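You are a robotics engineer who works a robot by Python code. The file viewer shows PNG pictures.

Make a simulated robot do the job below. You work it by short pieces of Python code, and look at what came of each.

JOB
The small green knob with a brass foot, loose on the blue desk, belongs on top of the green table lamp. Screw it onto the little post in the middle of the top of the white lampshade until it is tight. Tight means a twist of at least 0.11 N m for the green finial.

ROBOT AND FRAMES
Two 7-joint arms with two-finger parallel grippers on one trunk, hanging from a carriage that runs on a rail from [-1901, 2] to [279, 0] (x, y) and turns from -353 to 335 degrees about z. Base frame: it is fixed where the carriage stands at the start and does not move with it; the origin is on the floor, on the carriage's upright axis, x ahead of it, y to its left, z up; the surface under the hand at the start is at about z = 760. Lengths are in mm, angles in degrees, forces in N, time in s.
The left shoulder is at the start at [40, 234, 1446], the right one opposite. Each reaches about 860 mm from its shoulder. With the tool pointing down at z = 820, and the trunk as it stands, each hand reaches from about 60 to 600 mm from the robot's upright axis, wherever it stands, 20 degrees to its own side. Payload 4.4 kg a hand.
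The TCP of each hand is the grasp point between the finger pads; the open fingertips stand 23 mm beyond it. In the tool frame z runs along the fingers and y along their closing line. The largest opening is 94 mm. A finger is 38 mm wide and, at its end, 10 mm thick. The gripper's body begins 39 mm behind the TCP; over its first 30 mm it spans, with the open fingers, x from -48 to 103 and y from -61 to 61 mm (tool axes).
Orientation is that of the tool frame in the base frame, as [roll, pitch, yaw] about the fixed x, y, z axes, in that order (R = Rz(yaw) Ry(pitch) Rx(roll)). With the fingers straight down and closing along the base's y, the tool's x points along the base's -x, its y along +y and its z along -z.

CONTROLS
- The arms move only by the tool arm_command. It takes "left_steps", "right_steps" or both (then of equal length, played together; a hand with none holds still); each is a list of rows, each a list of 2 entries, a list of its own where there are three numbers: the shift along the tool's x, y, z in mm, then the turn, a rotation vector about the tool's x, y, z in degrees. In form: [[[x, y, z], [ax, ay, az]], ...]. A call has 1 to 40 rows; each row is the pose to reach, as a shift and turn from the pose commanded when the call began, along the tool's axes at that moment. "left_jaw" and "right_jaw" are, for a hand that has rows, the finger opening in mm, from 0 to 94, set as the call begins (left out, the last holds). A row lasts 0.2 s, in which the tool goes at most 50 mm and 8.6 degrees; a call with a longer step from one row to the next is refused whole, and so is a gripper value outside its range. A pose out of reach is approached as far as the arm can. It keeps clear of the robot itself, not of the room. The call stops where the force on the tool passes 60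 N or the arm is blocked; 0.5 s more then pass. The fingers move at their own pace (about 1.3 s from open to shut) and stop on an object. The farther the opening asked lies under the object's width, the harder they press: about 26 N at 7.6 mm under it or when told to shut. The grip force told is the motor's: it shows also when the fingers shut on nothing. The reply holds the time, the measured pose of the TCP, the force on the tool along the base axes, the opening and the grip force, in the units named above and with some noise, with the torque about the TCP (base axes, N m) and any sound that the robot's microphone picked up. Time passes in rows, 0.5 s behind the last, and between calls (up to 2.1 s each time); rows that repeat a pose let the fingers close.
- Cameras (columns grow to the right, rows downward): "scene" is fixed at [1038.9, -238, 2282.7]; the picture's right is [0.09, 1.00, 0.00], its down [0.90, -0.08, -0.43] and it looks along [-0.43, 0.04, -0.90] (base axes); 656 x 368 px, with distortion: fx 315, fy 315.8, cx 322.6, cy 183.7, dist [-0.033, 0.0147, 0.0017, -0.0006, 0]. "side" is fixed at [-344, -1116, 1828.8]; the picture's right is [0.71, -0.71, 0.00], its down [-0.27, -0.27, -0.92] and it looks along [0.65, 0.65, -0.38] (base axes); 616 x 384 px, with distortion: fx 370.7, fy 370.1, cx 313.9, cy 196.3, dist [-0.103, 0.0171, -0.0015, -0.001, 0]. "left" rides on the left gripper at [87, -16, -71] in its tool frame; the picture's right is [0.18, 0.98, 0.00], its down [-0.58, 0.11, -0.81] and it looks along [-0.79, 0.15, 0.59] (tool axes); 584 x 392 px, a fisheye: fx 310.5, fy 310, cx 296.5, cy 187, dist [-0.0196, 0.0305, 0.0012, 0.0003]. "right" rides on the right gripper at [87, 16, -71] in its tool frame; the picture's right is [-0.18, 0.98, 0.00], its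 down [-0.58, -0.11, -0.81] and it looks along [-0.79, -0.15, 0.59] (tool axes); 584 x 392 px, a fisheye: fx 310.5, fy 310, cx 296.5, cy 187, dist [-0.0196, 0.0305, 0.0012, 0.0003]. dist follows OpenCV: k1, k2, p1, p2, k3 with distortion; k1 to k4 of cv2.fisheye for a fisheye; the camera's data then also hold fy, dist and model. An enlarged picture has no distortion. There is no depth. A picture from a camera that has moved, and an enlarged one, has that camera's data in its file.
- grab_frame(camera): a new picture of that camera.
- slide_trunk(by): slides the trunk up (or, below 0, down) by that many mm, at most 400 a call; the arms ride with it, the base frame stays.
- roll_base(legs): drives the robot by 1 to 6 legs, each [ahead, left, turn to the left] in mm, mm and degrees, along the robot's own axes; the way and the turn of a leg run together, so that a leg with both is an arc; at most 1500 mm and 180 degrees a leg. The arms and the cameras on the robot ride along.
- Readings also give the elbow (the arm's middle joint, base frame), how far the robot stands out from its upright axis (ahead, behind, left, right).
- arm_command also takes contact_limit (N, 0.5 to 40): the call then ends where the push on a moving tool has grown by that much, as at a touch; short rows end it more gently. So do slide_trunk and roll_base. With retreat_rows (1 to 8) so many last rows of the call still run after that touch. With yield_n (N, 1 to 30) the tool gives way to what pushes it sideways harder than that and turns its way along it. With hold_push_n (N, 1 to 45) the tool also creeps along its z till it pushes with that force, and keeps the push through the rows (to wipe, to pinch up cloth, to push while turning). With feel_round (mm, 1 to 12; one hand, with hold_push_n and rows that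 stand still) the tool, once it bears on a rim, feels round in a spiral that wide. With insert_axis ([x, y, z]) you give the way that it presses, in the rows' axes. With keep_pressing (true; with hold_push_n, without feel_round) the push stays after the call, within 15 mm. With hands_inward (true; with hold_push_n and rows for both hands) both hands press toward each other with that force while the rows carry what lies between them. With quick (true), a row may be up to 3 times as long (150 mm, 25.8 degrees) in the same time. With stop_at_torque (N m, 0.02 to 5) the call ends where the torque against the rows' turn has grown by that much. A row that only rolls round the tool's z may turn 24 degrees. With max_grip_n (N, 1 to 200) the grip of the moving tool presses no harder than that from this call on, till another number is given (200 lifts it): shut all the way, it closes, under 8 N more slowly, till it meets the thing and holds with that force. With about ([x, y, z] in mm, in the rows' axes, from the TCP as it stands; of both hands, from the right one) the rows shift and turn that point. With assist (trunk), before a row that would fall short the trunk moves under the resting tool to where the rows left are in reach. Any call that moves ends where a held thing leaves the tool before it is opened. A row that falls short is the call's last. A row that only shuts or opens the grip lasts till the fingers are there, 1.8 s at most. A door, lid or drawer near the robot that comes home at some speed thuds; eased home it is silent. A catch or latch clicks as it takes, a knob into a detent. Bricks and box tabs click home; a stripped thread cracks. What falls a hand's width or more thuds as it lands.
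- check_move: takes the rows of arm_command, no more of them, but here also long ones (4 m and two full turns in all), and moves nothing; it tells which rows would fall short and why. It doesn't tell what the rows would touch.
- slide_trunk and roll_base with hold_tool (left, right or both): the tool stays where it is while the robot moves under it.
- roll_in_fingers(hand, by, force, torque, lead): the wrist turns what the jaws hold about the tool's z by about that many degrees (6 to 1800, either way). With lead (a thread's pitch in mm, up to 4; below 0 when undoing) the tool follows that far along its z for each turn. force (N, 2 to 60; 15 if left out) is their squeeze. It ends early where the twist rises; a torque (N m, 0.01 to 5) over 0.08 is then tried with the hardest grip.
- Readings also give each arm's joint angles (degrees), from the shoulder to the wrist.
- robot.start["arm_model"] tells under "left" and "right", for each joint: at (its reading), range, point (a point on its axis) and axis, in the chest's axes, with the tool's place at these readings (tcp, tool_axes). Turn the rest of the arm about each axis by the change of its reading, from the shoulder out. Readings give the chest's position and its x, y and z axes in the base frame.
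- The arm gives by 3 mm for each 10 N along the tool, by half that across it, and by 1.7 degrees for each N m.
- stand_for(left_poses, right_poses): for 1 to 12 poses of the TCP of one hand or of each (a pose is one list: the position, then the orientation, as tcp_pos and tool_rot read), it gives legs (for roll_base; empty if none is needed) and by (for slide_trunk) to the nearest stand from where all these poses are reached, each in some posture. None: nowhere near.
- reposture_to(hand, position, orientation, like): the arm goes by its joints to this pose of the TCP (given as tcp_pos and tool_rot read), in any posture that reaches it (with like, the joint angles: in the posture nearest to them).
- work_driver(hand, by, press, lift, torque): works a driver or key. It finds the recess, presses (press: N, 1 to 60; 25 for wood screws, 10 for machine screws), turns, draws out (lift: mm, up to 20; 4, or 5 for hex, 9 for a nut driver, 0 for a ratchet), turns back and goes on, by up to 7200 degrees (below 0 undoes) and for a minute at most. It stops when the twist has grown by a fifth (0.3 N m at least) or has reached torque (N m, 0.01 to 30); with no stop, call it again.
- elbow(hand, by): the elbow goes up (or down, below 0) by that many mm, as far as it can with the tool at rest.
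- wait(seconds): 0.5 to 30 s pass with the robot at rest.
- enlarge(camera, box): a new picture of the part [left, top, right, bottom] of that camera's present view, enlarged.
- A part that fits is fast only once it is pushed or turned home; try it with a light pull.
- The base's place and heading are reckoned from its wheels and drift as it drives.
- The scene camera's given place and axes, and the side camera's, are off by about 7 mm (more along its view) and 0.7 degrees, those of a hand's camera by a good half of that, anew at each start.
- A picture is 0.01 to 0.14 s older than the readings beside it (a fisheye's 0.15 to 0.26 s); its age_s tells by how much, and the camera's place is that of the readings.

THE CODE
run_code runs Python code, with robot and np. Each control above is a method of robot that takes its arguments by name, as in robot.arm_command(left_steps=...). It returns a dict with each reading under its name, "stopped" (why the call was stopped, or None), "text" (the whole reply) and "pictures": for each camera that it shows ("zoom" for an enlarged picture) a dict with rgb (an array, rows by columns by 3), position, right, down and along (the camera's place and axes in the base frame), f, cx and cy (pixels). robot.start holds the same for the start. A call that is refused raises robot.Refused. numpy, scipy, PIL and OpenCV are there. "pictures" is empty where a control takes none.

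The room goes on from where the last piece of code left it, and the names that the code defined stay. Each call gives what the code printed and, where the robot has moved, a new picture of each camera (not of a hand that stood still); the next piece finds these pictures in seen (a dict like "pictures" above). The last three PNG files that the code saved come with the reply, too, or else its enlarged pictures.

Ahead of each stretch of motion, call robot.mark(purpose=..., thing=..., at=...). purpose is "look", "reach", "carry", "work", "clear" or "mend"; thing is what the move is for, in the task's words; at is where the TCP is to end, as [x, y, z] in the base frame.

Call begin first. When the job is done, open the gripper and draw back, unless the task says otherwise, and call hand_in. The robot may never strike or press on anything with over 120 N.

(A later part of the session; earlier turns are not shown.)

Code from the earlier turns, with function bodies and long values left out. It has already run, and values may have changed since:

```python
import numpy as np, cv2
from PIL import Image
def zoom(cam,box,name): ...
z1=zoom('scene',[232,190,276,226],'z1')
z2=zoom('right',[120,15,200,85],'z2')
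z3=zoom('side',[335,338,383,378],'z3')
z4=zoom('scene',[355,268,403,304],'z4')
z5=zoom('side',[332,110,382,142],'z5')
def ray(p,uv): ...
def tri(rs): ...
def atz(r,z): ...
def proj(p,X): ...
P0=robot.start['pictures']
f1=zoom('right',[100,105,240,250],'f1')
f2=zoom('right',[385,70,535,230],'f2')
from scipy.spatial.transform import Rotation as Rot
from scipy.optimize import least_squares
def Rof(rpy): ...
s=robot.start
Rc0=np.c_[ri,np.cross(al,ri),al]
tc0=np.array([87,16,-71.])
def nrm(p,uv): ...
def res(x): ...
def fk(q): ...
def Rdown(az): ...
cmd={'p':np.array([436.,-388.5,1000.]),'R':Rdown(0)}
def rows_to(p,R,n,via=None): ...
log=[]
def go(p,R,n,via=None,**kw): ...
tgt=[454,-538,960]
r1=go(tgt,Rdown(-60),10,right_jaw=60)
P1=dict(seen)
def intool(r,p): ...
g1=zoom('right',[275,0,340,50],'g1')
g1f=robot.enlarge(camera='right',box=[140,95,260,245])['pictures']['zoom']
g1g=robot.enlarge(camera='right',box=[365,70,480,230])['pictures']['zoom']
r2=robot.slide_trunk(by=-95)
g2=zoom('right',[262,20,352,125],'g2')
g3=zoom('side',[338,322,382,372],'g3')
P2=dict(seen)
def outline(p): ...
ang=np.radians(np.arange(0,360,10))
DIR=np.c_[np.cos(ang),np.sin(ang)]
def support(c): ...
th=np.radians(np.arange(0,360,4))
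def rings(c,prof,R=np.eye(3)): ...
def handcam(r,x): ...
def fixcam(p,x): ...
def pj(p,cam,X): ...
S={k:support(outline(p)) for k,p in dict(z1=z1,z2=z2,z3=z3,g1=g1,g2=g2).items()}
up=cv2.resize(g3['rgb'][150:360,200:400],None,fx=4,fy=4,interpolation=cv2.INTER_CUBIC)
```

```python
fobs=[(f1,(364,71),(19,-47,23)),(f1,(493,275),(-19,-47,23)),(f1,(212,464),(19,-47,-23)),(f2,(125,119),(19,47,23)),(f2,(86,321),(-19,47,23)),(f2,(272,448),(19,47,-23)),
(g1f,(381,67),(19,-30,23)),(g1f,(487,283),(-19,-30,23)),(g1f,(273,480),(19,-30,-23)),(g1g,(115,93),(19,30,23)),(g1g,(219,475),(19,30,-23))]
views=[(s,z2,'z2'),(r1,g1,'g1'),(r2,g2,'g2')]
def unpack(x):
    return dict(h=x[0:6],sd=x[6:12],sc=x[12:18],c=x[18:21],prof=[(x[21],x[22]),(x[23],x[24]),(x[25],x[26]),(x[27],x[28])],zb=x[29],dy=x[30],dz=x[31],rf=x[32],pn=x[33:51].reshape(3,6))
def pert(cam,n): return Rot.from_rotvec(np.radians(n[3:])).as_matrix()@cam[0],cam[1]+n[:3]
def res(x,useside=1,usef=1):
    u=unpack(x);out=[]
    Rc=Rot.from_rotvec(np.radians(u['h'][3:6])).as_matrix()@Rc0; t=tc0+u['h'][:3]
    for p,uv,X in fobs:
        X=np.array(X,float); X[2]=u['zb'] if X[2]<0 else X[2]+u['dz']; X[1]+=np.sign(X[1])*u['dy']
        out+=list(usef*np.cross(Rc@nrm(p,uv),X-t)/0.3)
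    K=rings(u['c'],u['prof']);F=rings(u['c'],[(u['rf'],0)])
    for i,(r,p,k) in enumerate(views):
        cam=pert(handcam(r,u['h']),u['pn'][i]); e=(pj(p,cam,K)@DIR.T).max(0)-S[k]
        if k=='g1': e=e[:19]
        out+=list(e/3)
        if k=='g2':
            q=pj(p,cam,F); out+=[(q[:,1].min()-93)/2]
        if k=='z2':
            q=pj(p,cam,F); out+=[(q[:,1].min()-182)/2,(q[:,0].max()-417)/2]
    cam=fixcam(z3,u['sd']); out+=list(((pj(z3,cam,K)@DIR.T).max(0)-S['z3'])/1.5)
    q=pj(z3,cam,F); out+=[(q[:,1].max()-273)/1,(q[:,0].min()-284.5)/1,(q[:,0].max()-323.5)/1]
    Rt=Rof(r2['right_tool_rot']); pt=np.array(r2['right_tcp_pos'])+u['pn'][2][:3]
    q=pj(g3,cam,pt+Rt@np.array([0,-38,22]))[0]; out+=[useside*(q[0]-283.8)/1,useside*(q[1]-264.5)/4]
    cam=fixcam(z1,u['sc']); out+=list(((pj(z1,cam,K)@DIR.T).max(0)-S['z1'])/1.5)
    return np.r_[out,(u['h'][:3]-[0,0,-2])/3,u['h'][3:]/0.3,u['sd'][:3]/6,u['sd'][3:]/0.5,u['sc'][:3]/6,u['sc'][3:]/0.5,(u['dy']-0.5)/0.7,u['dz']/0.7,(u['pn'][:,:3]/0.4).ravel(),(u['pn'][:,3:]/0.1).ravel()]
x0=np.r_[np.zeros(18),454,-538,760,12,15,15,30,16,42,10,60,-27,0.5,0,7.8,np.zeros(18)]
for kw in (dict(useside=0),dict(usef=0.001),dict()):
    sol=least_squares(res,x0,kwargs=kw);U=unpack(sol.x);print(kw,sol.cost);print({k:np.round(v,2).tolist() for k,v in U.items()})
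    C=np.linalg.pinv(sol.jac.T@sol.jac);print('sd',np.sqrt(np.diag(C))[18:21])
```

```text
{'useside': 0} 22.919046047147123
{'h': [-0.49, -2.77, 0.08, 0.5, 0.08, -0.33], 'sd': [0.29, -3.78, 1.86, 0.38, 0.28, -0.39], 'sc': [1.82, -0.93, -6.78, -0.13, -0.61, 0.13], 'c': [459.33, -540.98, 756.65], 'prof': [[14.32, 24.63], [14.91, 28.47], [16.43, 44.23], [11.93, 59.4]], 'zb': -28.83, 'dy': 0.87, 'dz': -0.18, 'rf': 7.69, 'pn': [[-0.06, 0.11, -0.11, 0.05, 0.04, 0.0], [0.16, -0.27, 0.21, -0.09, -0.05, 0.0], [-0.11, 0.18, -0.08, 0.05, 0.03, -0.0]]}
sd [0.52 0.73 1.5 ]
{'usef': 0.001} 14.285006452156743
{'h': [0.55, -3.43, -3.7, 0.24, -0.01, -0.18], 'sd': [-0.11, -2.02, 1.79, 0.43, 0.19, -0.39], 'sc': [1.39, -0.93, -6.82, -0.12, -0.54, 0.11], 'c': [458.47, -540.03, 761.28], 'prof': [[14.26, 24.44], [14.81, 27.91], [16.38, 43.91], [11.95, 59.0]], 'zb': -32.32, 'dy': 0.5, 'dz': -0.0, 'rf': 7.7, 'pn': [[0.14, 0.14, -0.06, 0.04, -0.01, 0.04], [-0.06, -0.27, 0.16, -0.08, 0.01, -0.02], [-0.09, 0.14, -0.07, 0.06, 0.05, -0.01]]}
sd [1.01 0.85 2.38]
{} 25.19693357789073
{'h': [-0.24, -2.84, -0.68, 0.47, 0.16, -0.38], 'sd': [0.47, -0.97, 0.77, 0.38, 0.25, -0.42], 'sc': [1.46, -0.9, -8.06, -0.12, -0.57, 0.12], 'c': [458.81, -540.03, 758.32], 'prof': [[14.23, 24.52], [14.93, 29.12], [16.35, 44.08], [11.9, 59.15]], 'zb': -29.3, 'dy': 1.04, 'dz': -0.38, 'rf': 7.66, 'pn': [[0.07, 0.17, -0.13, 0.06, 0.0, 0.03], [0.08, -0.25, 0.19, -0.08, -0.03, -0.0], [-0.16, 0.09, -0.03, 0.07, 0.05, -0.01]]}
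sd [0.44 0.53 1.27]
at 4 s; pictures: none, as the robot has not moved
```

```python
cmd['p']=np.array([454.45,-537.5,864.8])
tgt=[458.8,-540.1,801]
print(robot.check_move(right_steps=rows_to(tgt,Rdown(-60),5))['text'])
robot.mark(purpose='reach',thing='small green knob',at=tgt)
r3=go(tgt,Rdown(-60),5,via=[458.8,-540.1,835])
g4=zoom('right',[235,75,375,240],'g4')
g5=zoom('side',[338,330,382,375],'g5')
g6=zoom('scene',[230,185,274,225],'g6')
```

```text
every row is in reach
t: 5.7
left_tcp_pos: [447.2, 21.8, 1677.6]
left_tool_rot: [-180.0, 0.2, -179.8]
left_ft_force: [0.1, 0.6, -0.8]
left_ft_torque: [0.01, 0.0, -0.02]
left_finger_gap: 93.9
left_finger_force: 0.0
left_joint angles: [153.0, -1.9, -126.4, 44.8, -22.6, 115.0, -139.2]
left_elbow: [223.8, 195.2, 1677.4]
right_tcp_pos: [457.8, -538.8, 801.2]
right_tool_rot: [-180.0, 0.1, 120.0]
right_ft_force: [0.4, 0.7, -0.2]
right_ft_torque: [0.0, -0.01, -0.01]
right_finger_gap: 59.9
right_finger_force: 0.0
right_joint angles: [17.5, 33.8, -4.5, 56.0, 34.5, -76.7, 44.6]
right_elbow: [163.3, -435.4, 1062.7]
right joints allow a turn about the tool's z of: [170.0, -230.0]
trunk travel left (down, up): [-488.0, 282.0]
robot x, y, heading: [2.8, -0.0, 0.1]
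stands out: [514.0, 94.0, 302.0, 589.0]
chest position: [1.0, -0.4, 1351.7]
chest axes: [[1.0, 0.0, 0.0], [0.0, 1.0, 0.0], [0.0, 0.0, 1.0]]
g4 {'position': array([ 428.5, -456.6,  873.1]), 'right': array([ 0.94,  0.33, -0.  ]), 'down': array([ 0.2 , -0.56,  0.81]), 'along': array([ 0.27, -0.76, -0.59]), 'f': 1034.2, 'cx': 260.4, 'cy': 400.8, 'age_s': 0.164, 'rgb': (584, 584, 3)}
g5 {'position': array([ -344. , -1116. ,  1828.8]), 'right': array([ 0.71, -0.71,  0.  ]), 'down': array([-0.27, -0.27, -0.92]), 'along': array([ 0.65,  0.65, -0.38]), 'f': 2934.3, 'cx': -67.3, 'cy': -1077.0, 'age_s': 0.112, 'rgb': (385, 616, 3)}
g6 {'position': array([1038.9, -238. , 2282.7]), 'right': array([0.09, 1.  , 0.  ]), 'down': array([ 0.9 , -0.08, -0.43]), 'along': array([-0.43,  0.04, -0.9 ]), 'f': 2940.1, 'cx': 987.9, 'cy': -11.8, 'age_s': 0.093, 'rgb': (373, 656, 3)}
at 6 s; pictures: scene, right, side, g4.png, g5.png, g6.png
```

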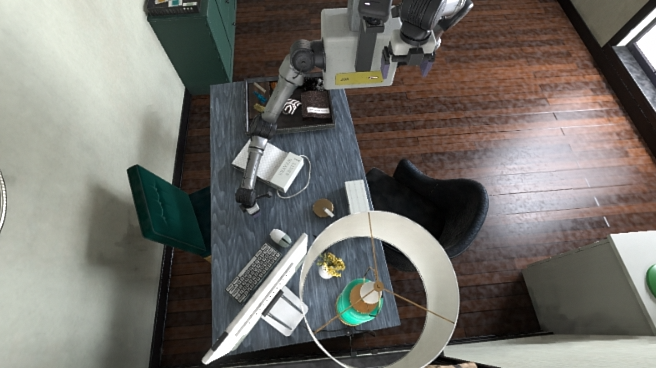

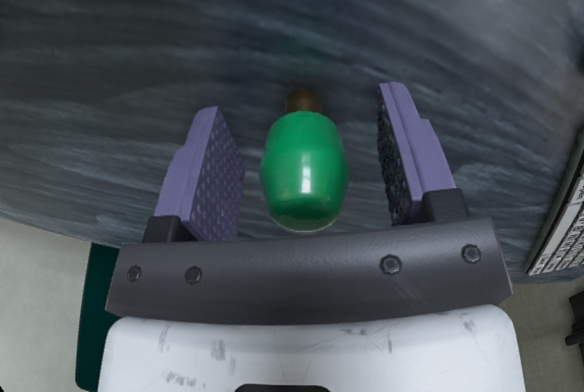

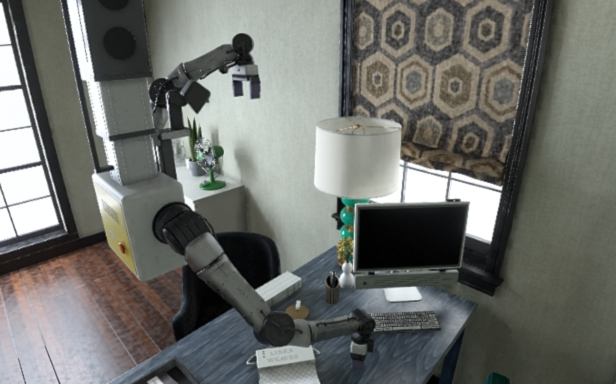

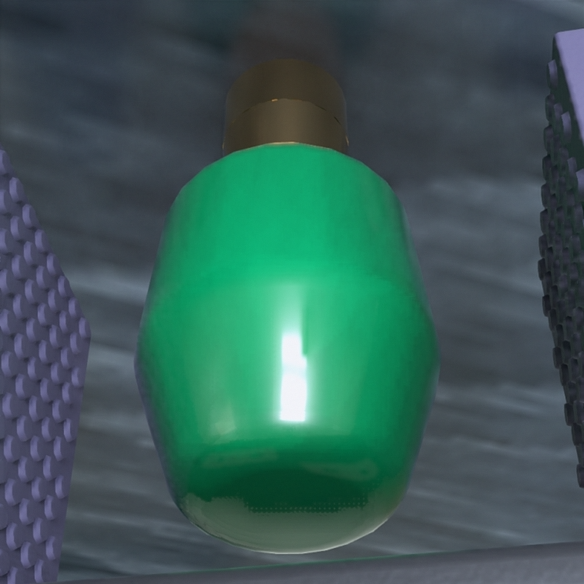

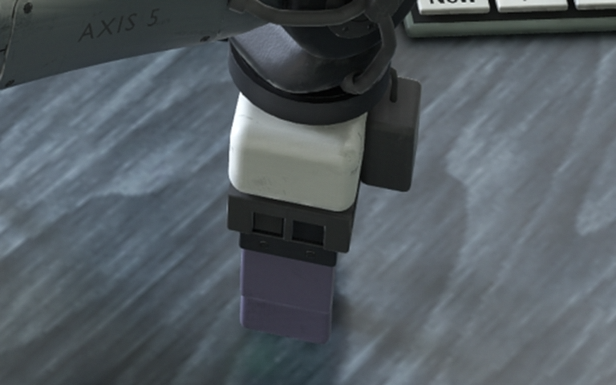

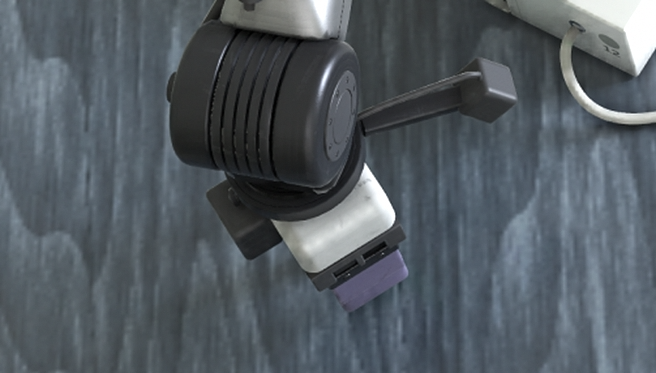

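```python
c4=outline(g4);S['g4']=support(c4);print(S['g4'][[0,9,18,27]])
views=[(s,z2,'z2'),(r1,g1,'g1'),(r2,g2,'g2')]
def res2(x,**kw):
    u=unpack(x);pn=x[51:57]
    out=list(res(x[:51],**kw))
    K=rings(u['c'],u['prof']+[(x[57],x[58])]);F=rings(u['c'],[(u['rf'],0)])
    cam=pert(handcam(r3,u['h']),pn); q=pj(g4,cam,K)
    out+=[(q[:,0].max()-439)/1.5,(q[:,0].min()-135)/1.5,(q[:,1].max()-553)/2,(q[:,1].min()-144)/2]
    q=pj(g4,cam,F); out+=[(q[:,1].min()-59)/1.5,(q[:,0].mean()-286)/2]
    Rt=Rof(r3['right_tool_rot']); pt=np.array(r3['right_tcp_pos'])+pn[:3]
    us=kw.get('useside',1)
    q=pj(g5,fixcam(z3,u['sd']),pt+Rt@np.array([0,-38,22]))[0]; out+=[us*(q[0]-284.7)/1,us*(q[1]-335.5)/4]
    q=pj(g6,fixcam(z1,u['sc']),pt+Rt@np.array([0,38,22]))[0]-[379.5,294]; out+=[us*(q@[.854,-.52])/1,us*(q@[.52,.854])/4]
    return np.r_[out,pn[:3]/0.4,pn[3:]/0.1,(x[57]-12)/1,(x[58]-18)/3]
x1=np.r_[sol.x,np.zeros(6),12,18]
for kw in (dict(useside=0),dict(usef=0.001),dict()):
    so=least_squares(res2,x1,kwargs=kw);U=unpack(so.x);print(kw,so.cost,so.fun[-18:-8]);print({k:np.round(v,2).tolist() for k,v in U.items() if k!='pn'},so.x[51:])
    Rt=Rof(r3['right_tool_rot']); print('knob in tool',Rt.T@(U['c']-np.array(r3['right_tcp_pos'])-so.x[51:54]))
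```

```text
[ 438.3  538.3 -138.7 -141.7]
{'useside': 0} 31.316337561868117 [ 0.    0.57 -1.41 -0.11  1.02 -0.46 -0.   -0.    0.   -0.  ]
{'h': [-0.66, -2.72, -0.21, 0.54, 0.22, -0.34], 'sd': [1.57, -2.47, 0.73, 0.42, 0.27, -0.35], 'sc': [1.35, -0.9, -9.53, -0.12, -0.54, 0.11], 'c': [458.41, -539.93, 758.45], 'prof': [[14.16, 24.84], [14.59, 27.2], [16.32, 44.28], [11.55, 60.02]], 'zb': -29.0, 'dy': 0.88, 'dz': -0.22, 'rf': 7.58} [ 0.35 -0.12 -0.51  0.01 -0.01  0.03 11.6  20.97]
knob in tool [-0.93 -0.28 42.25]
{'usef': 0.001} 23.08911840118471 [ 0.27  0.49 -1.3  -0.11  0.92 -0.78 -0.57  0.08 -0.2  -0.29]
{'h': [-0.67, -3.49, -3.82, 0.4, 0.25, -0.11], 'sd': [1.2, -1.58, 1.02, 0.52, 0.25, -0.45], 'sc': [0.9, -1.04, -9.49, -0.17, -0.49, 0.04], 'c': [457.5, -539.95, 762.55], 'prof': [[14.14, 24.73], [14.8, 29.05], [16.27, 44.14], [11.55, 59.74]], 'zb': -32.67, 'dy': 0.5, 'dz': -0.0, 'rf': 7.59} [ 0.45 -0.15 -0.45  0.01  0.    0.03 11.61 20.94]
knob in tool [-0.43 -1.15 38.19]
{} 33.440870511590774 [ 0.17  0.35 -1.23 -0.11  0.95 -0.5  -0.48 -0.72 -0.29 -1.21]
{'h': [-0.46, -2.75, -0.89, 0.53, 0.24, -0.36], 'sd': [2.3, -1.14, 0.05, 0.49, 0.31, -0.44], 'sc': [0.99, -0.97, -10.47, -0.16, -0.53, 0.02], 'c': [458.19, -539.45, 759.63], 'prof': [[14.12, 24.74], [14.56, 27.08], [16.28, 44.19], [11.57, 59.77]], 'zb': -29.52, 'dy': 0.99, 'dz': -0.59, 'rf': 7.57} [ 0.37 -0.18 -0.47 -0.   -0.    0.02 11.61 20.94]
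knob in tool [-0.35 -0.22 41.11]
at 6 s; pictures: none, as the robot has not moved
```

```python
UC=U
tgt=cmd['p']+cmd['R']@np.array([-0.5,-0.3,0])
robot.mark(purpose='reach',thing='small green knob',at=[float(v) for v in tgt])
r4=robot.arm_command(right_steps=[[[-0.5,-0.3,0],[0,0,0]]]*4,right_jaw=0);print(r4['text']);cmd['p']=tgt
g7=zoom('right',[235,75,375,240],'g7')
g8=zoom('side',[338,330,382,375],'g8')
```

```text
t: 7.4
left_tcp_pos: [447.3, 21.8, 1677.6]
left_tool_rot: [-180.0, 0.2, -179.8]
left_ft_force: [0.7, -0.2, -0.5]
left_mean force: [0.07, -0.04, -0.29]
left_ft_torque: [-0.01, 0.0, -0.02]
left_finger_gap: 93.9
left_finger_force: 0.0
left_joint angles: [153.0, -1.9, -126.4, 44.8, -22.6, 115.0, -139.2]
left_elbow: [223.8, 195.2, 1677.4]
right_tcp_pos: [458.9, -541.5, 801.9]
right_tool_rot: [179.9, 0.1, 120.0]
right_ft_force: [-0.4, 0.2, 1.2]
right_mean force: [0.04, 0.14, 0.48]
right_ft_torque: [0.03, -0.02, -0.01]
right_finger_gap: 31.0
right_finger_force: 26.0
right_joint angles: [17.6, 33.8, -4.5, 55.8, 34.5, -76.7, 44.4]
right_elbow: [165.3, -443.1, 1064.2]
right joints allow a turn about the tool's z of: [170.0, -230.0]
trunk travel left (down, up): [-488.0, 282.0]
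robot x, y, heading: [2.8, -0.0, 0.1]
stands out: [514.0, 94.0, 302.0, 590.0]
chest position: [1.0, -0.4, 1351.7]
chest axes: [[1.0, 0.0, 0.0], [0.0, 1.0, 0.0], [0.0, 0.0, 1.0]]
g7 {'position': array([ 430.3, -457.6,  872.4]), 'right': array([ 0.94,  0.34, -0.  ]), 'down': array([ 0.2 , -0.56,  0.81]), 'along': array([ 0.27, -0.76, -0.59]), 'f': 1034.2, 'cx': 260.4, 'cy': 400.8, 'age_s': 0.187, 'rgb': (584, 584, 3)}
g8 {'position': array([ -344. , -1116. ,  1828.8]), 'right': array([ 0.71, -0.71,  0.  ]), 'down': array([-0.27, -0.27, -0.92]), 'along': array([ 0.65,  0.65, -0.38]), 'f': 2934.3, 'cx': -67.3, 'cy': -1077.0, 'age_s': 0.102, 'rgb': (385, 616, 3)}
at 7 s; pictures: scene, right, side, g7.png, g8.png
```

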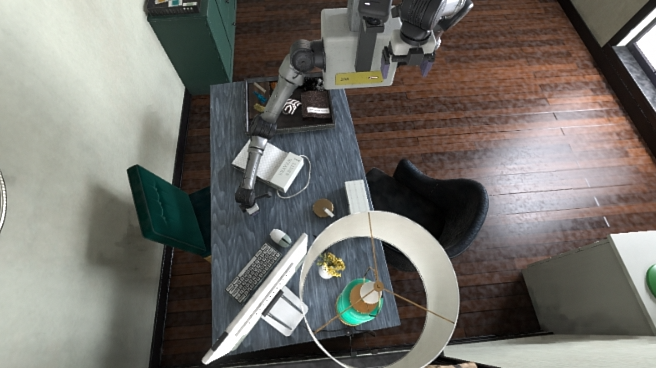

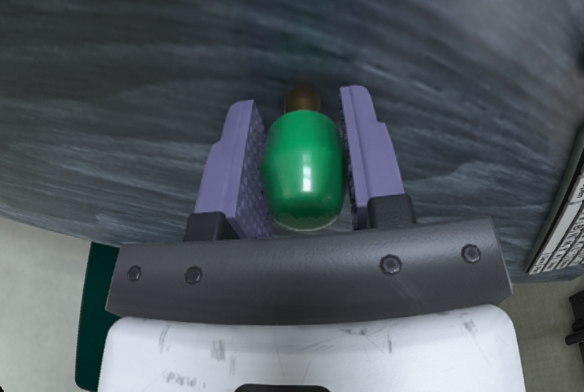

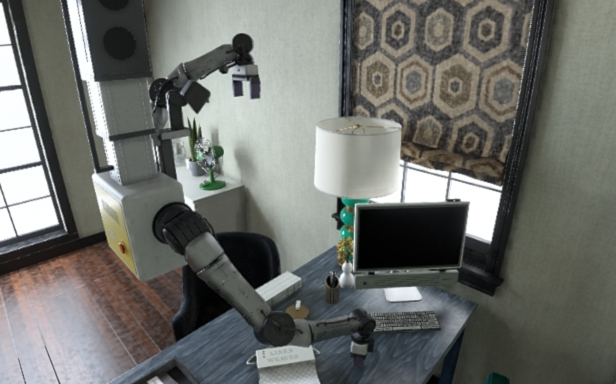

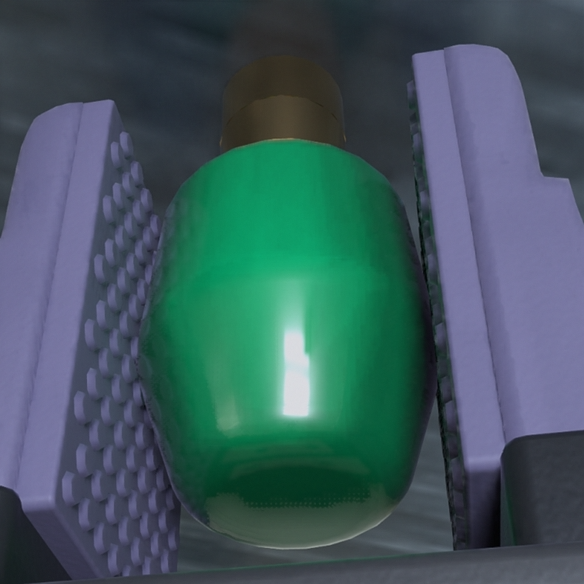

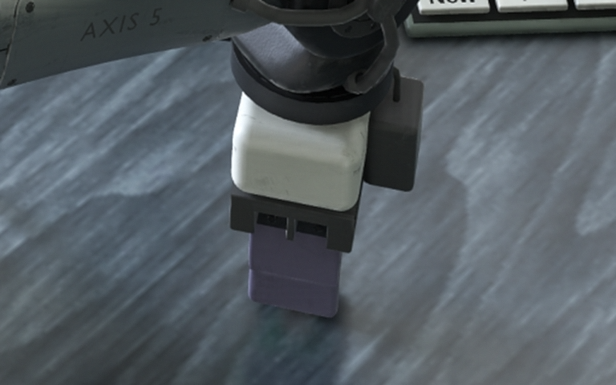

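```python
def ray2(p,cam,uv):
    d=cam[0]@np.array([(uv[0]-p['cx'])/p['f'],(uv[1]-p['cy'])/p['f'],1]);return cam[1],d/np.linalg.norm(d)
print(tri([ray2(z4,fixcam(z4,UC['sc']),(329.5,183.5)),ray2(z5,fixcam(z5,UC['sd']),(324,172))]))
robot.mark(purpose='carry',thing='small green knob',at=[947,-95,1545])
r5=robot.slide_trunk(by=275);print(r5['text']);cmd['p'][2]+=275
for az in (98,60,0):
    print(az,robot.check_move(right_steps=rows_to([533,-416,1600],Rdown(az),24))['text'])
g9=zoom('right',[235,75,375,240],'g9')
u,v=proj(P0['side'],r5['right_tcp_pos']);g10=zoom('side',[int(u-22),int(v-22),int(u+22),int(v+22)],'g10')
u,v=proj(P0['scene'],r5['right_tcp_pos']);g11=zoom('scene',[int(u-22),int(v-22),int(u+22),int(v+22)],'g11')
```

```text
(array([ 957.88, -101.3 , 1496.34]), [3.99, 3.99])
t: 11.3
left_tcp_pos: [448.4, 21.4, 1953.6]
left_tool_rot: [-180.0, 0.2, -179.8]
left_ft_force: [0.1, -1.0, -0.7]
left_ft_torque: [0.03, -0.01, 0.0]
left_finger_gap: 93.9
left_finger_force: 0.1
left_joint angles: [153.0, -1.9, -126.4, 44.6, -22.6, 115.1, -139.3]
left_elbow: [226.3, 197.9, 1948.2]
right_tcp_pos: [458.4, -540.5, 1076.1]
right_tool_rot: [-180.0, 0.1, 120.0]
right_ft_force: [-1.0, 0.0, 0.3]
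right_ft_torque: [-0.02, 0.0, 0.01]
right_finger_gap: 31.0
right_finger_force: 26.3
right_joint angles: [17.5, 33.9, -4.6, 55.9, 34.6, -76.7, 44.6]
right_elbow: [164.0, -441.4, 1340.0]
trunk travel left (down, up): [-763.0, 7.0]
robot x, y, heading: [2.8, -0.0, 0.1]
stands out: [514.0, 94.0, 302.0, 590.0]
chest position: [-0.1, -0.9, 1626.2]
chest axes: [[1.0, 0.0, 0.0], [0.0, 1.0, 0.0], [0.0, 0.0, 1.0]]
98 every row is in reach
60 every row is in reach
0 every row is in reach
g9 {'position': array([ 429.7, -457.3, 1147.6]), 'right': array([ 0.94,  0.33, -0.  ]), 'down': array([ 0.2 , -0.55,  0.81]), 'along': array([ 0.27, -0.76, -0.59]), 'f': 1034.2, 'cx': 260.4, 'cy': 400.8, 'age_s': 0.189, 'rgb': (584, 584, 3)}
g10 {'position': array([ -344. , -1116. ,  1828.8]), 'right': array([ 0.71, -0.71,  0.  ]), 'down': array([-0.27, -0.27, -0.92]), 'along': array([ 0.65,  0.65, -0.38]), 'f': 3122.0, 'cx': -111.3, 'cy': -642.2, 'age_s': 0.104, 'rgb': (385, 616, 3)}
g11 {'position': array([1038.9, -238. , 2282.7]), 'right': array([0.09, 1.  , 0.  ]), 'down': array([ 0.9 , -0.08, -0.43]), 'along': array([-0.43,  0.04, -0.9 ]), 'f': 2671.4, 'cx': 1047.3, 'cy': 142.0, 'age_s': 0.086, 'rgb': (373, 656, 3)}
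at 11 s; pictures: scene, right, left, side, g9.png, g10.png, g11.png
```

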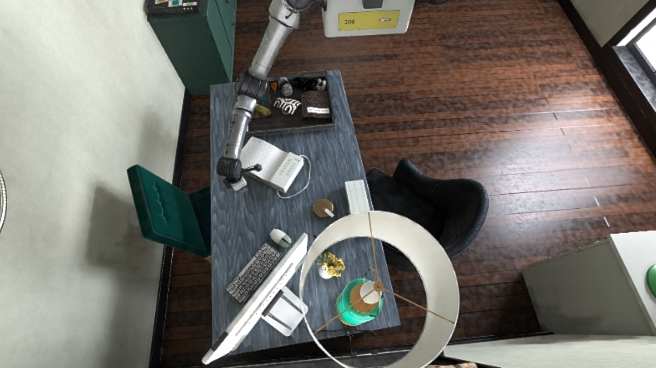

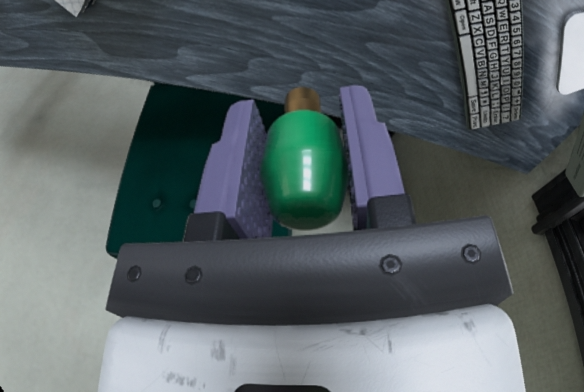

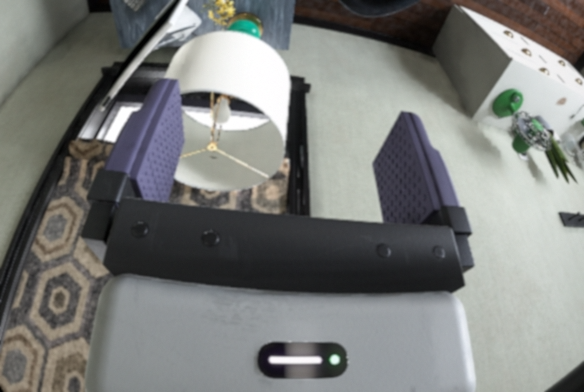

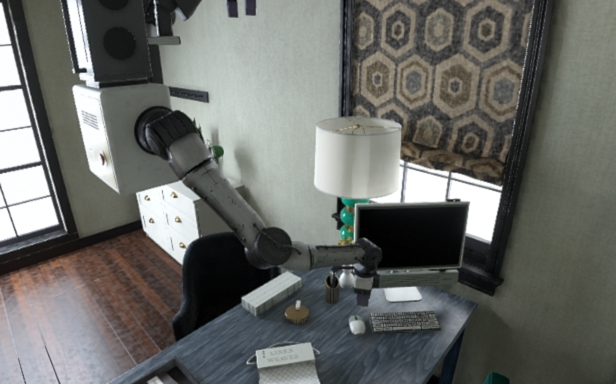

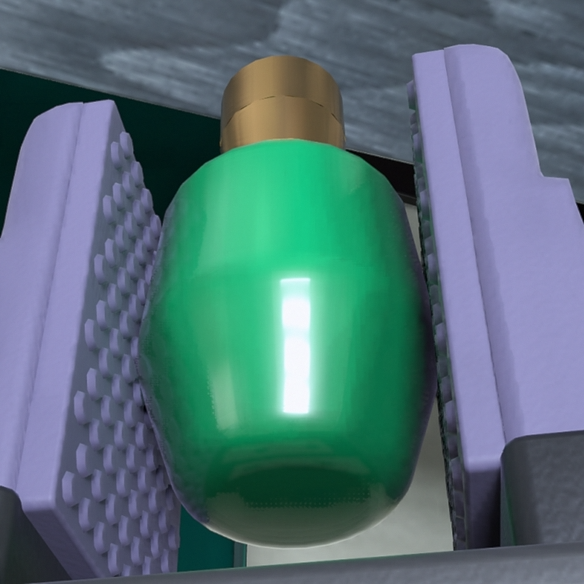

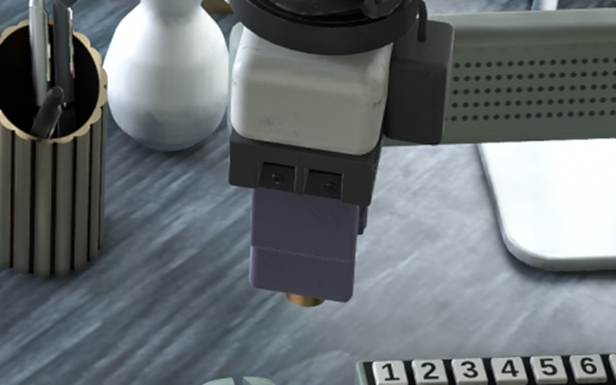

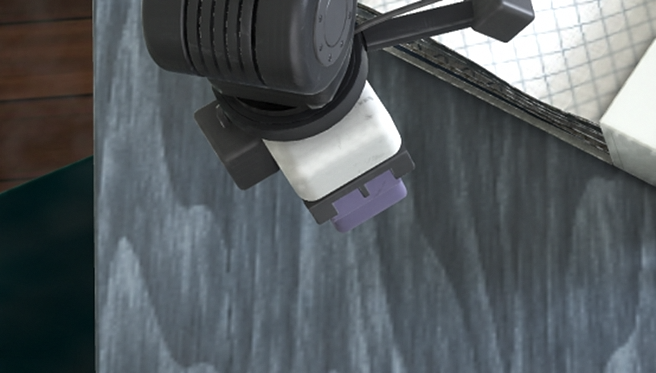

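```python
gl=robot.enlarge(camera='left',box=[190,128,238,168])['pictures']['zoom'];Image.fromarray(gl['rgb']).save('gl.png')
robot.mark(purpose='carry',thing='small green knob',at=[953,-99,1545])
r6=go([536,-424,1600],Rdown(98),24)
u,v=proj(P0['side'],r6['right_tcp_pos']);g12=zoom('side',[int(u-22),int(v-18),int(u+22),int(v+22)],'g12')
u,v=proj(P0['scene'],r6['right_tcp_pos']);g13=zoom('scene',[int(u-26),int(v-22),int(u+26),int(v+26)],'g13')
```

```text
t: 16.5
left_tcp_pos: [448.4, 21.4, 1954.1]
left_tool_rot: [-180.0, 0.2, -179.8]
left_ft_force: [0.0, 0.4, 0.5]
left_ft_torque: [-0.02, -0.02, 0.02]
left_finger_gap: 93.9
left_finger_force: 0.1
left_joint angles: [152.9, -2.3, -126.7, 43.8, -22.5, 115.6, -139.5]
left_elbow: [227.4, 196.0, 1949.1]
right_tcp_pos: [535.3, -424.4, 1600.2]
right_tool_rot: [179.9, -0.1, -81.9]
right_ft_force: [-0.1, 1.1, -1.1]
right_ft_torque: [0.02, -0.02, 0.02]
right_finger_gap: 31.0
right_finger_force: 26.3
right_joint angles: [94.5, 59.8, -73.8, 87.8, 91.5, -110.3, -69.5]
right_elbow: [253.6, -543.7, 1651.7]
right joints allow a turn about the tool's z of: [240.0, -100.0]
trunk travel left (down, up): [-763.0, 7.0]
robot x, y, heading: [2.8, -0.0, 0.1]
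stands out: [589.0, 94.0, 301.0, 616.0]
chest position: [-0.2, -0.1, 1624.5]
chest axes: [[1.0, 0.0, 0.0], [0.0, 1.0, 0.0001], [0.0, -0.0001, 1.0]]
g12 {'position': array([ -344. , -1116. ,  1828.8]), 'right': array([ 0.71, -0.71,  0.  ]), 'down': array([-0.27, -0.27, -0.92]), 'along': array([ 0.65,  0.65, -0.38]), 'f': 3500.1, 'cx': -111.6, 'cy': 861.4, 'age_s': 0.105, 'rgb': (385, 616, 3)}
g13 {'position': array([1038.9, -238. , 2282.7]), 'right': array([0.09, 1.  , 0.  ]), 'down': array([ 0.9 , -0.08, -0.43]), 'along': array([-0.43,  0.04, -0.9 ]), 'f': 2430.6, 'cx': 1014.5, 'cy': 594.6, 'age_s': 0.086, 'rgb': (373, 656, 3)}
at 17 s; pictures: scene, right, side, gl.png, g12.png, g13.png
```

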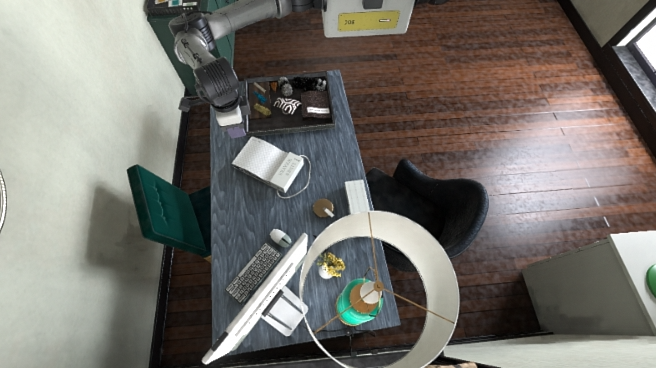

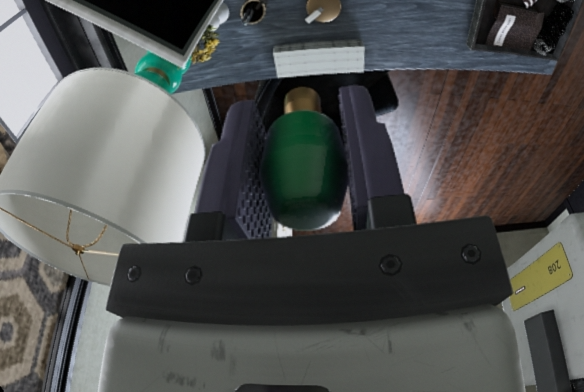

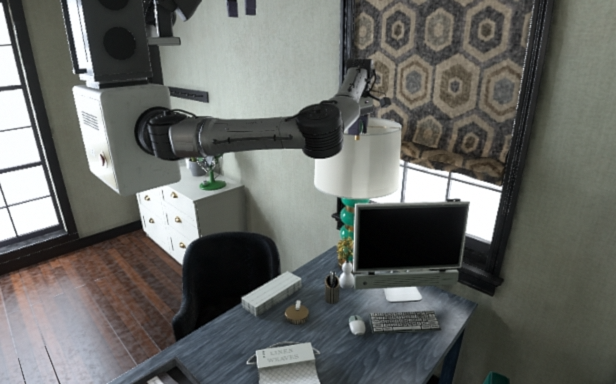

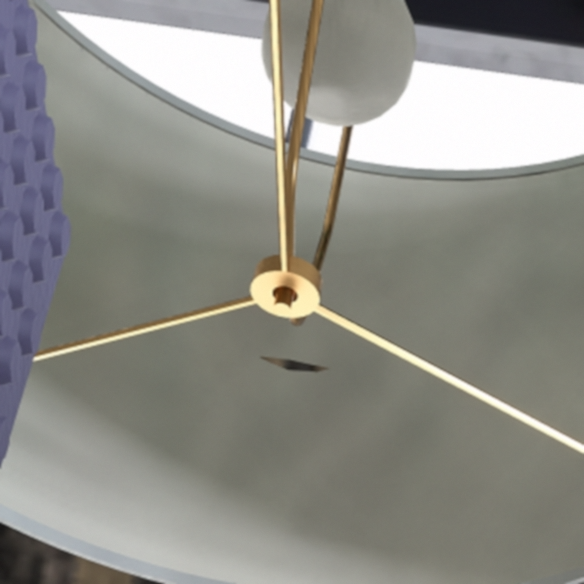

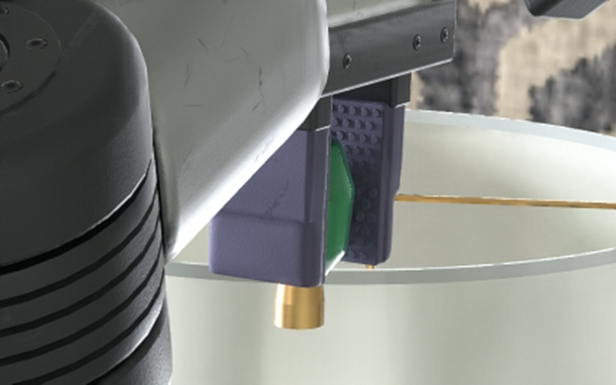

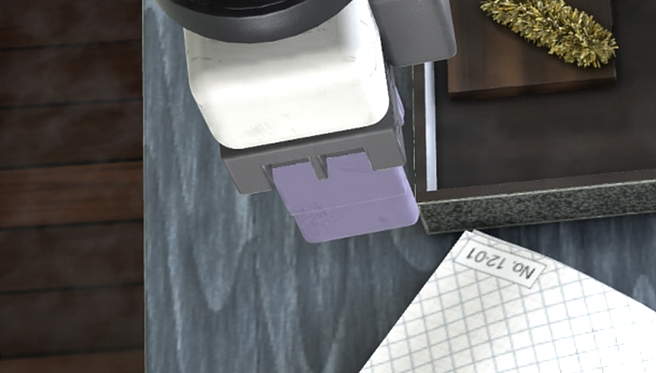

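```python
h0=zoom('right',[55,230,100,270],'h0')
robot.mark(purpose='carry',thing='small green knob',at=[953,-99,1545])
r7=robot.roll_base(legs=[[276,0,0],[0,0,30]]);print(r7['text'])
h1=zoom('side',[332,95,382,140],'h1')
h2=zoom('right',[250,0,360,120],'h2')
```

```text
h0 {'position': array([ 531.7, -512.2, 1673.2]), 'right': array([-1.  ,  0.04,  0.  ]), 'down': array([0.03, 0.59, 0.8 ]), 'along': array([ 0.04,  0.8 , -0.59]), 'f': 2128.9, 'cx': 2163.6, 'cy': -253.7, 'age_s': 0.19, 'rgb': (584, 584, 3)}
t: 20.0
left_tcp_pos: [654.4, 242.6, 1953.7]
left_tool_rot: [-179.9, 0.1, -150.1]
left_ft_force: [0.0, -0.4, 0.0]
left_ft_torque: [-0.02, 0.02, 0.02]
left_finger_gap: 93.9
left_finger_force: 0.1
left_joint angles: [153.0, -2.2, -126.6, 44.1, -22.4, 115.4, -139.5]
left_elbow: [374.2, 283.1, 1951.1]
right_tcp_pos: [951.9, -101.7, 1601.2]
right_tool_rot: [179.9, -0.1, -52.2]
right_ft_force: [0.8, -0.7, -0.5]
right_ft_torque: [0.0, -0.03, 0.01]
right_finger_gap: 31.0
right_finger_force: 26.2
right_joint angles: [94.4, 59.8, -73.7, 87.9, 91.5, -110.2, -69.4]
right_elbow: [767.4, -341.7, 1651.9]
trunk travel left (down, up): [-762.0, 8.0]
robot x, y, heading: [274.6, -3.0, 29.9]
stands out: [588.0, 94.0, 301.0, 616.0]
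chest position: [275.5, -0.1, 1624.6]
chest axes: [[0.8672, 0.498, 0.0], [-0.498, 0.8672, 0.0], [0.0, 0.0, 1.0]]
h1 {'position': array([ -344. , -1116. ,  1828.8]), 'right': array([ 0.71, -0.71,  0.  ]), 'down': array([-0.27, -0.27, -0.92]), 'along': array([ 0.65,  0.65, -0.38]), 'f': 3103.4, 'cx': -56.4, 'cy': 857.9, 'age_s': 0.105, 'rgb': (385, 616, 3)}
h2 {'position': array([ 992. , -179.1, 1672.4]), 'right': array([-0.89, -0.46,  0.  ]), 'down': array([-0.27,  0.53,  0.8 ]), 'along': array([-0.37,  0.72, -0.59]), 'f': 1208.1, 'cx': 252.4, 'cy': 849.3, 'age_s': 0.19, 'rgb': (584, 584, 3)}
at 20 s; pictures: scene, right, left, side, h0.png, h1.png, h2.png
```

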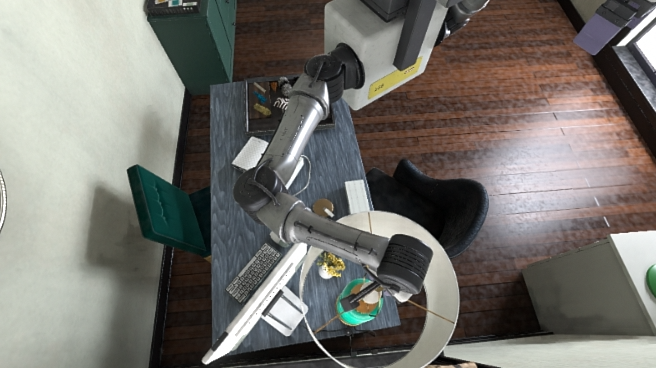

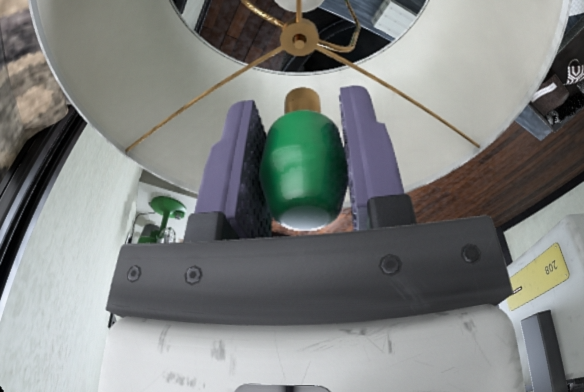

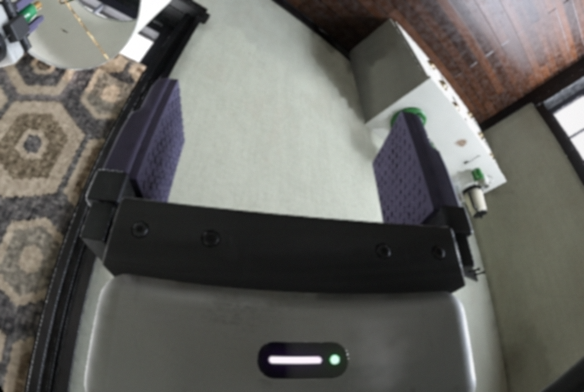

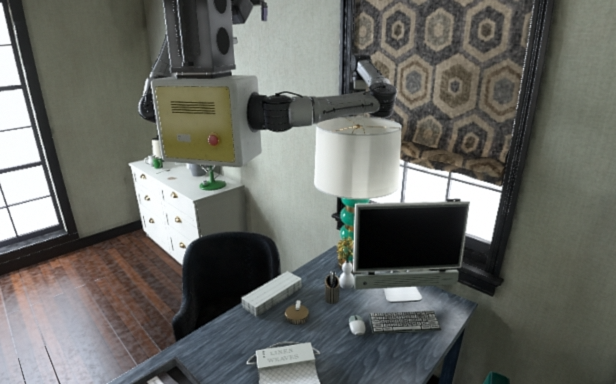

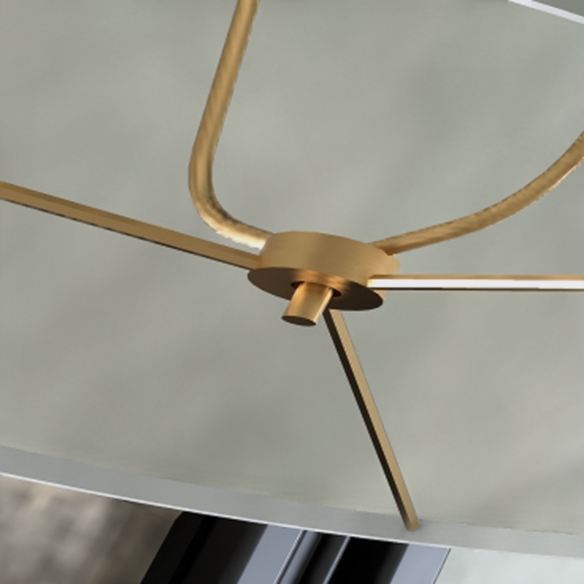

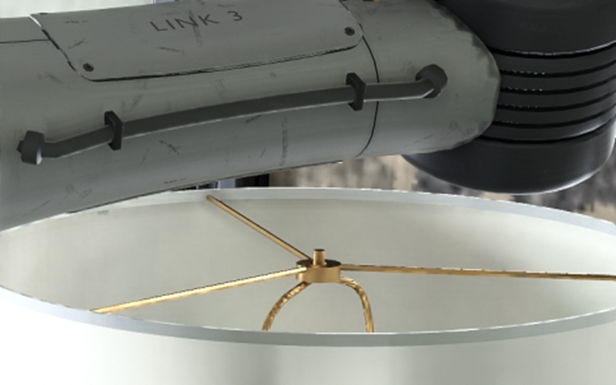

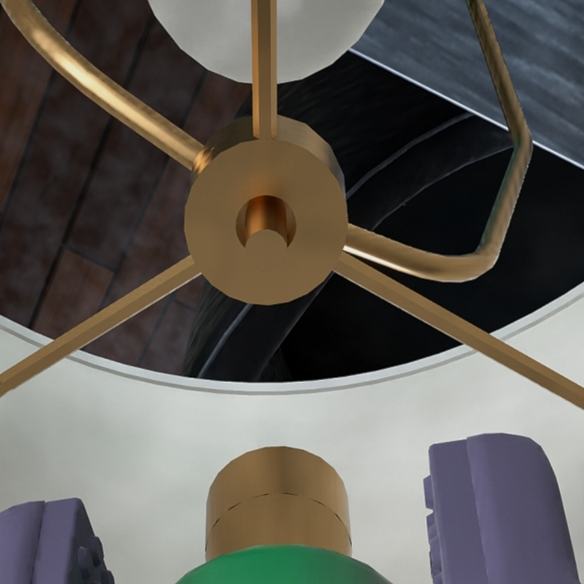

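```python
H=UC['h']
c6=handcam(r6,H);c7=handcam(r7,H)
pt_,e=tri([ray2(h0,c6,(299,320)),ray2(h2,c7,(266,251))]);print('post',pt_,e)
hb,e=tri([ray2(h0,c6,(315,288)),ray2(h2,c7,(266,222))]);print('hub',hb,e)
print('hub dia',163*((hb-c7[1])@c7[0][:,2])/h2['f'],'post dia',44*((pt_-c7[1])@c7[0][:,2])/h2['f'])
print('left cam',tri([ray(gl,(286,294)),ray2(h2,c7,(266,222))]))
camT=(Rot.from_rotvec(np.radians(H[3:6])).as_matrix()@Rc0,tc0+H[:3])
def drawrings(p,cam,Xs,name,sc=2):
    im=cv2.resize(p['rgb'],None,fx=sc,fy=sc,interpolation=cv2.INTER_CUBIC)
    for X in Xs:
        for q in pj(p,cam,X): cv2.circle(im,(int(round((q[0]+.5)*sc-.5)),int(round((q[1]+.5)*sc-.5))),1,(255,0,0),-1)
    Image.fromarray(im).save(name)
FL=np.diag([1,-1,-1.])
drawrings(g9,camT,[rings(np.array([0,0,41.8]),[(7.57,0),(7.57,10)]+UC['prof'],FL)],'o1.png')
drawrings(h2,c7,[rings(hb,[(12,0)]),rings(pt_,[(3.17,0)])],'o2.png')
# foot against the finger in the side view
Rt=Rof(r6['right_tool_rot']);pt=np.array(r6['right_tcp_pos']);cs=fixcam(z3,UC['sd'])
print(pj(g12,cs,np.array([[19,25.5,23],[-19,16.5,23],[-19,-25.5,23],[0,0,41.8],[0,0,28],[1,0,41.8]])@Rt.T+pt))
Image.fromarray(cv2.resize(g12['rgb'][190:345,190:410],None,fx=4,fy=4,interpolation=cv2.INTER_CUBIC)).save('up.png')
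```

```text
post [ 950.04  -95.68 1502.6 ] [5.38, 5.38]
hub [ 950.25  -96.13 1495.61] [5.58, 5.58]
hub dia 24.346047504820554 post dia 6.435374003726573
left cam (array([ 952.79, -101.15, 1492.83]), [1.19, 1.19])
[[293.57 278.83]
 [204.95 258.47]
 [272.47 235.  ]
 [280.84 314.06]
 [282.24 271.76]
 [283.53 314.47]]
at 20 s; pictures: o1.png, o2.png, up.png
```

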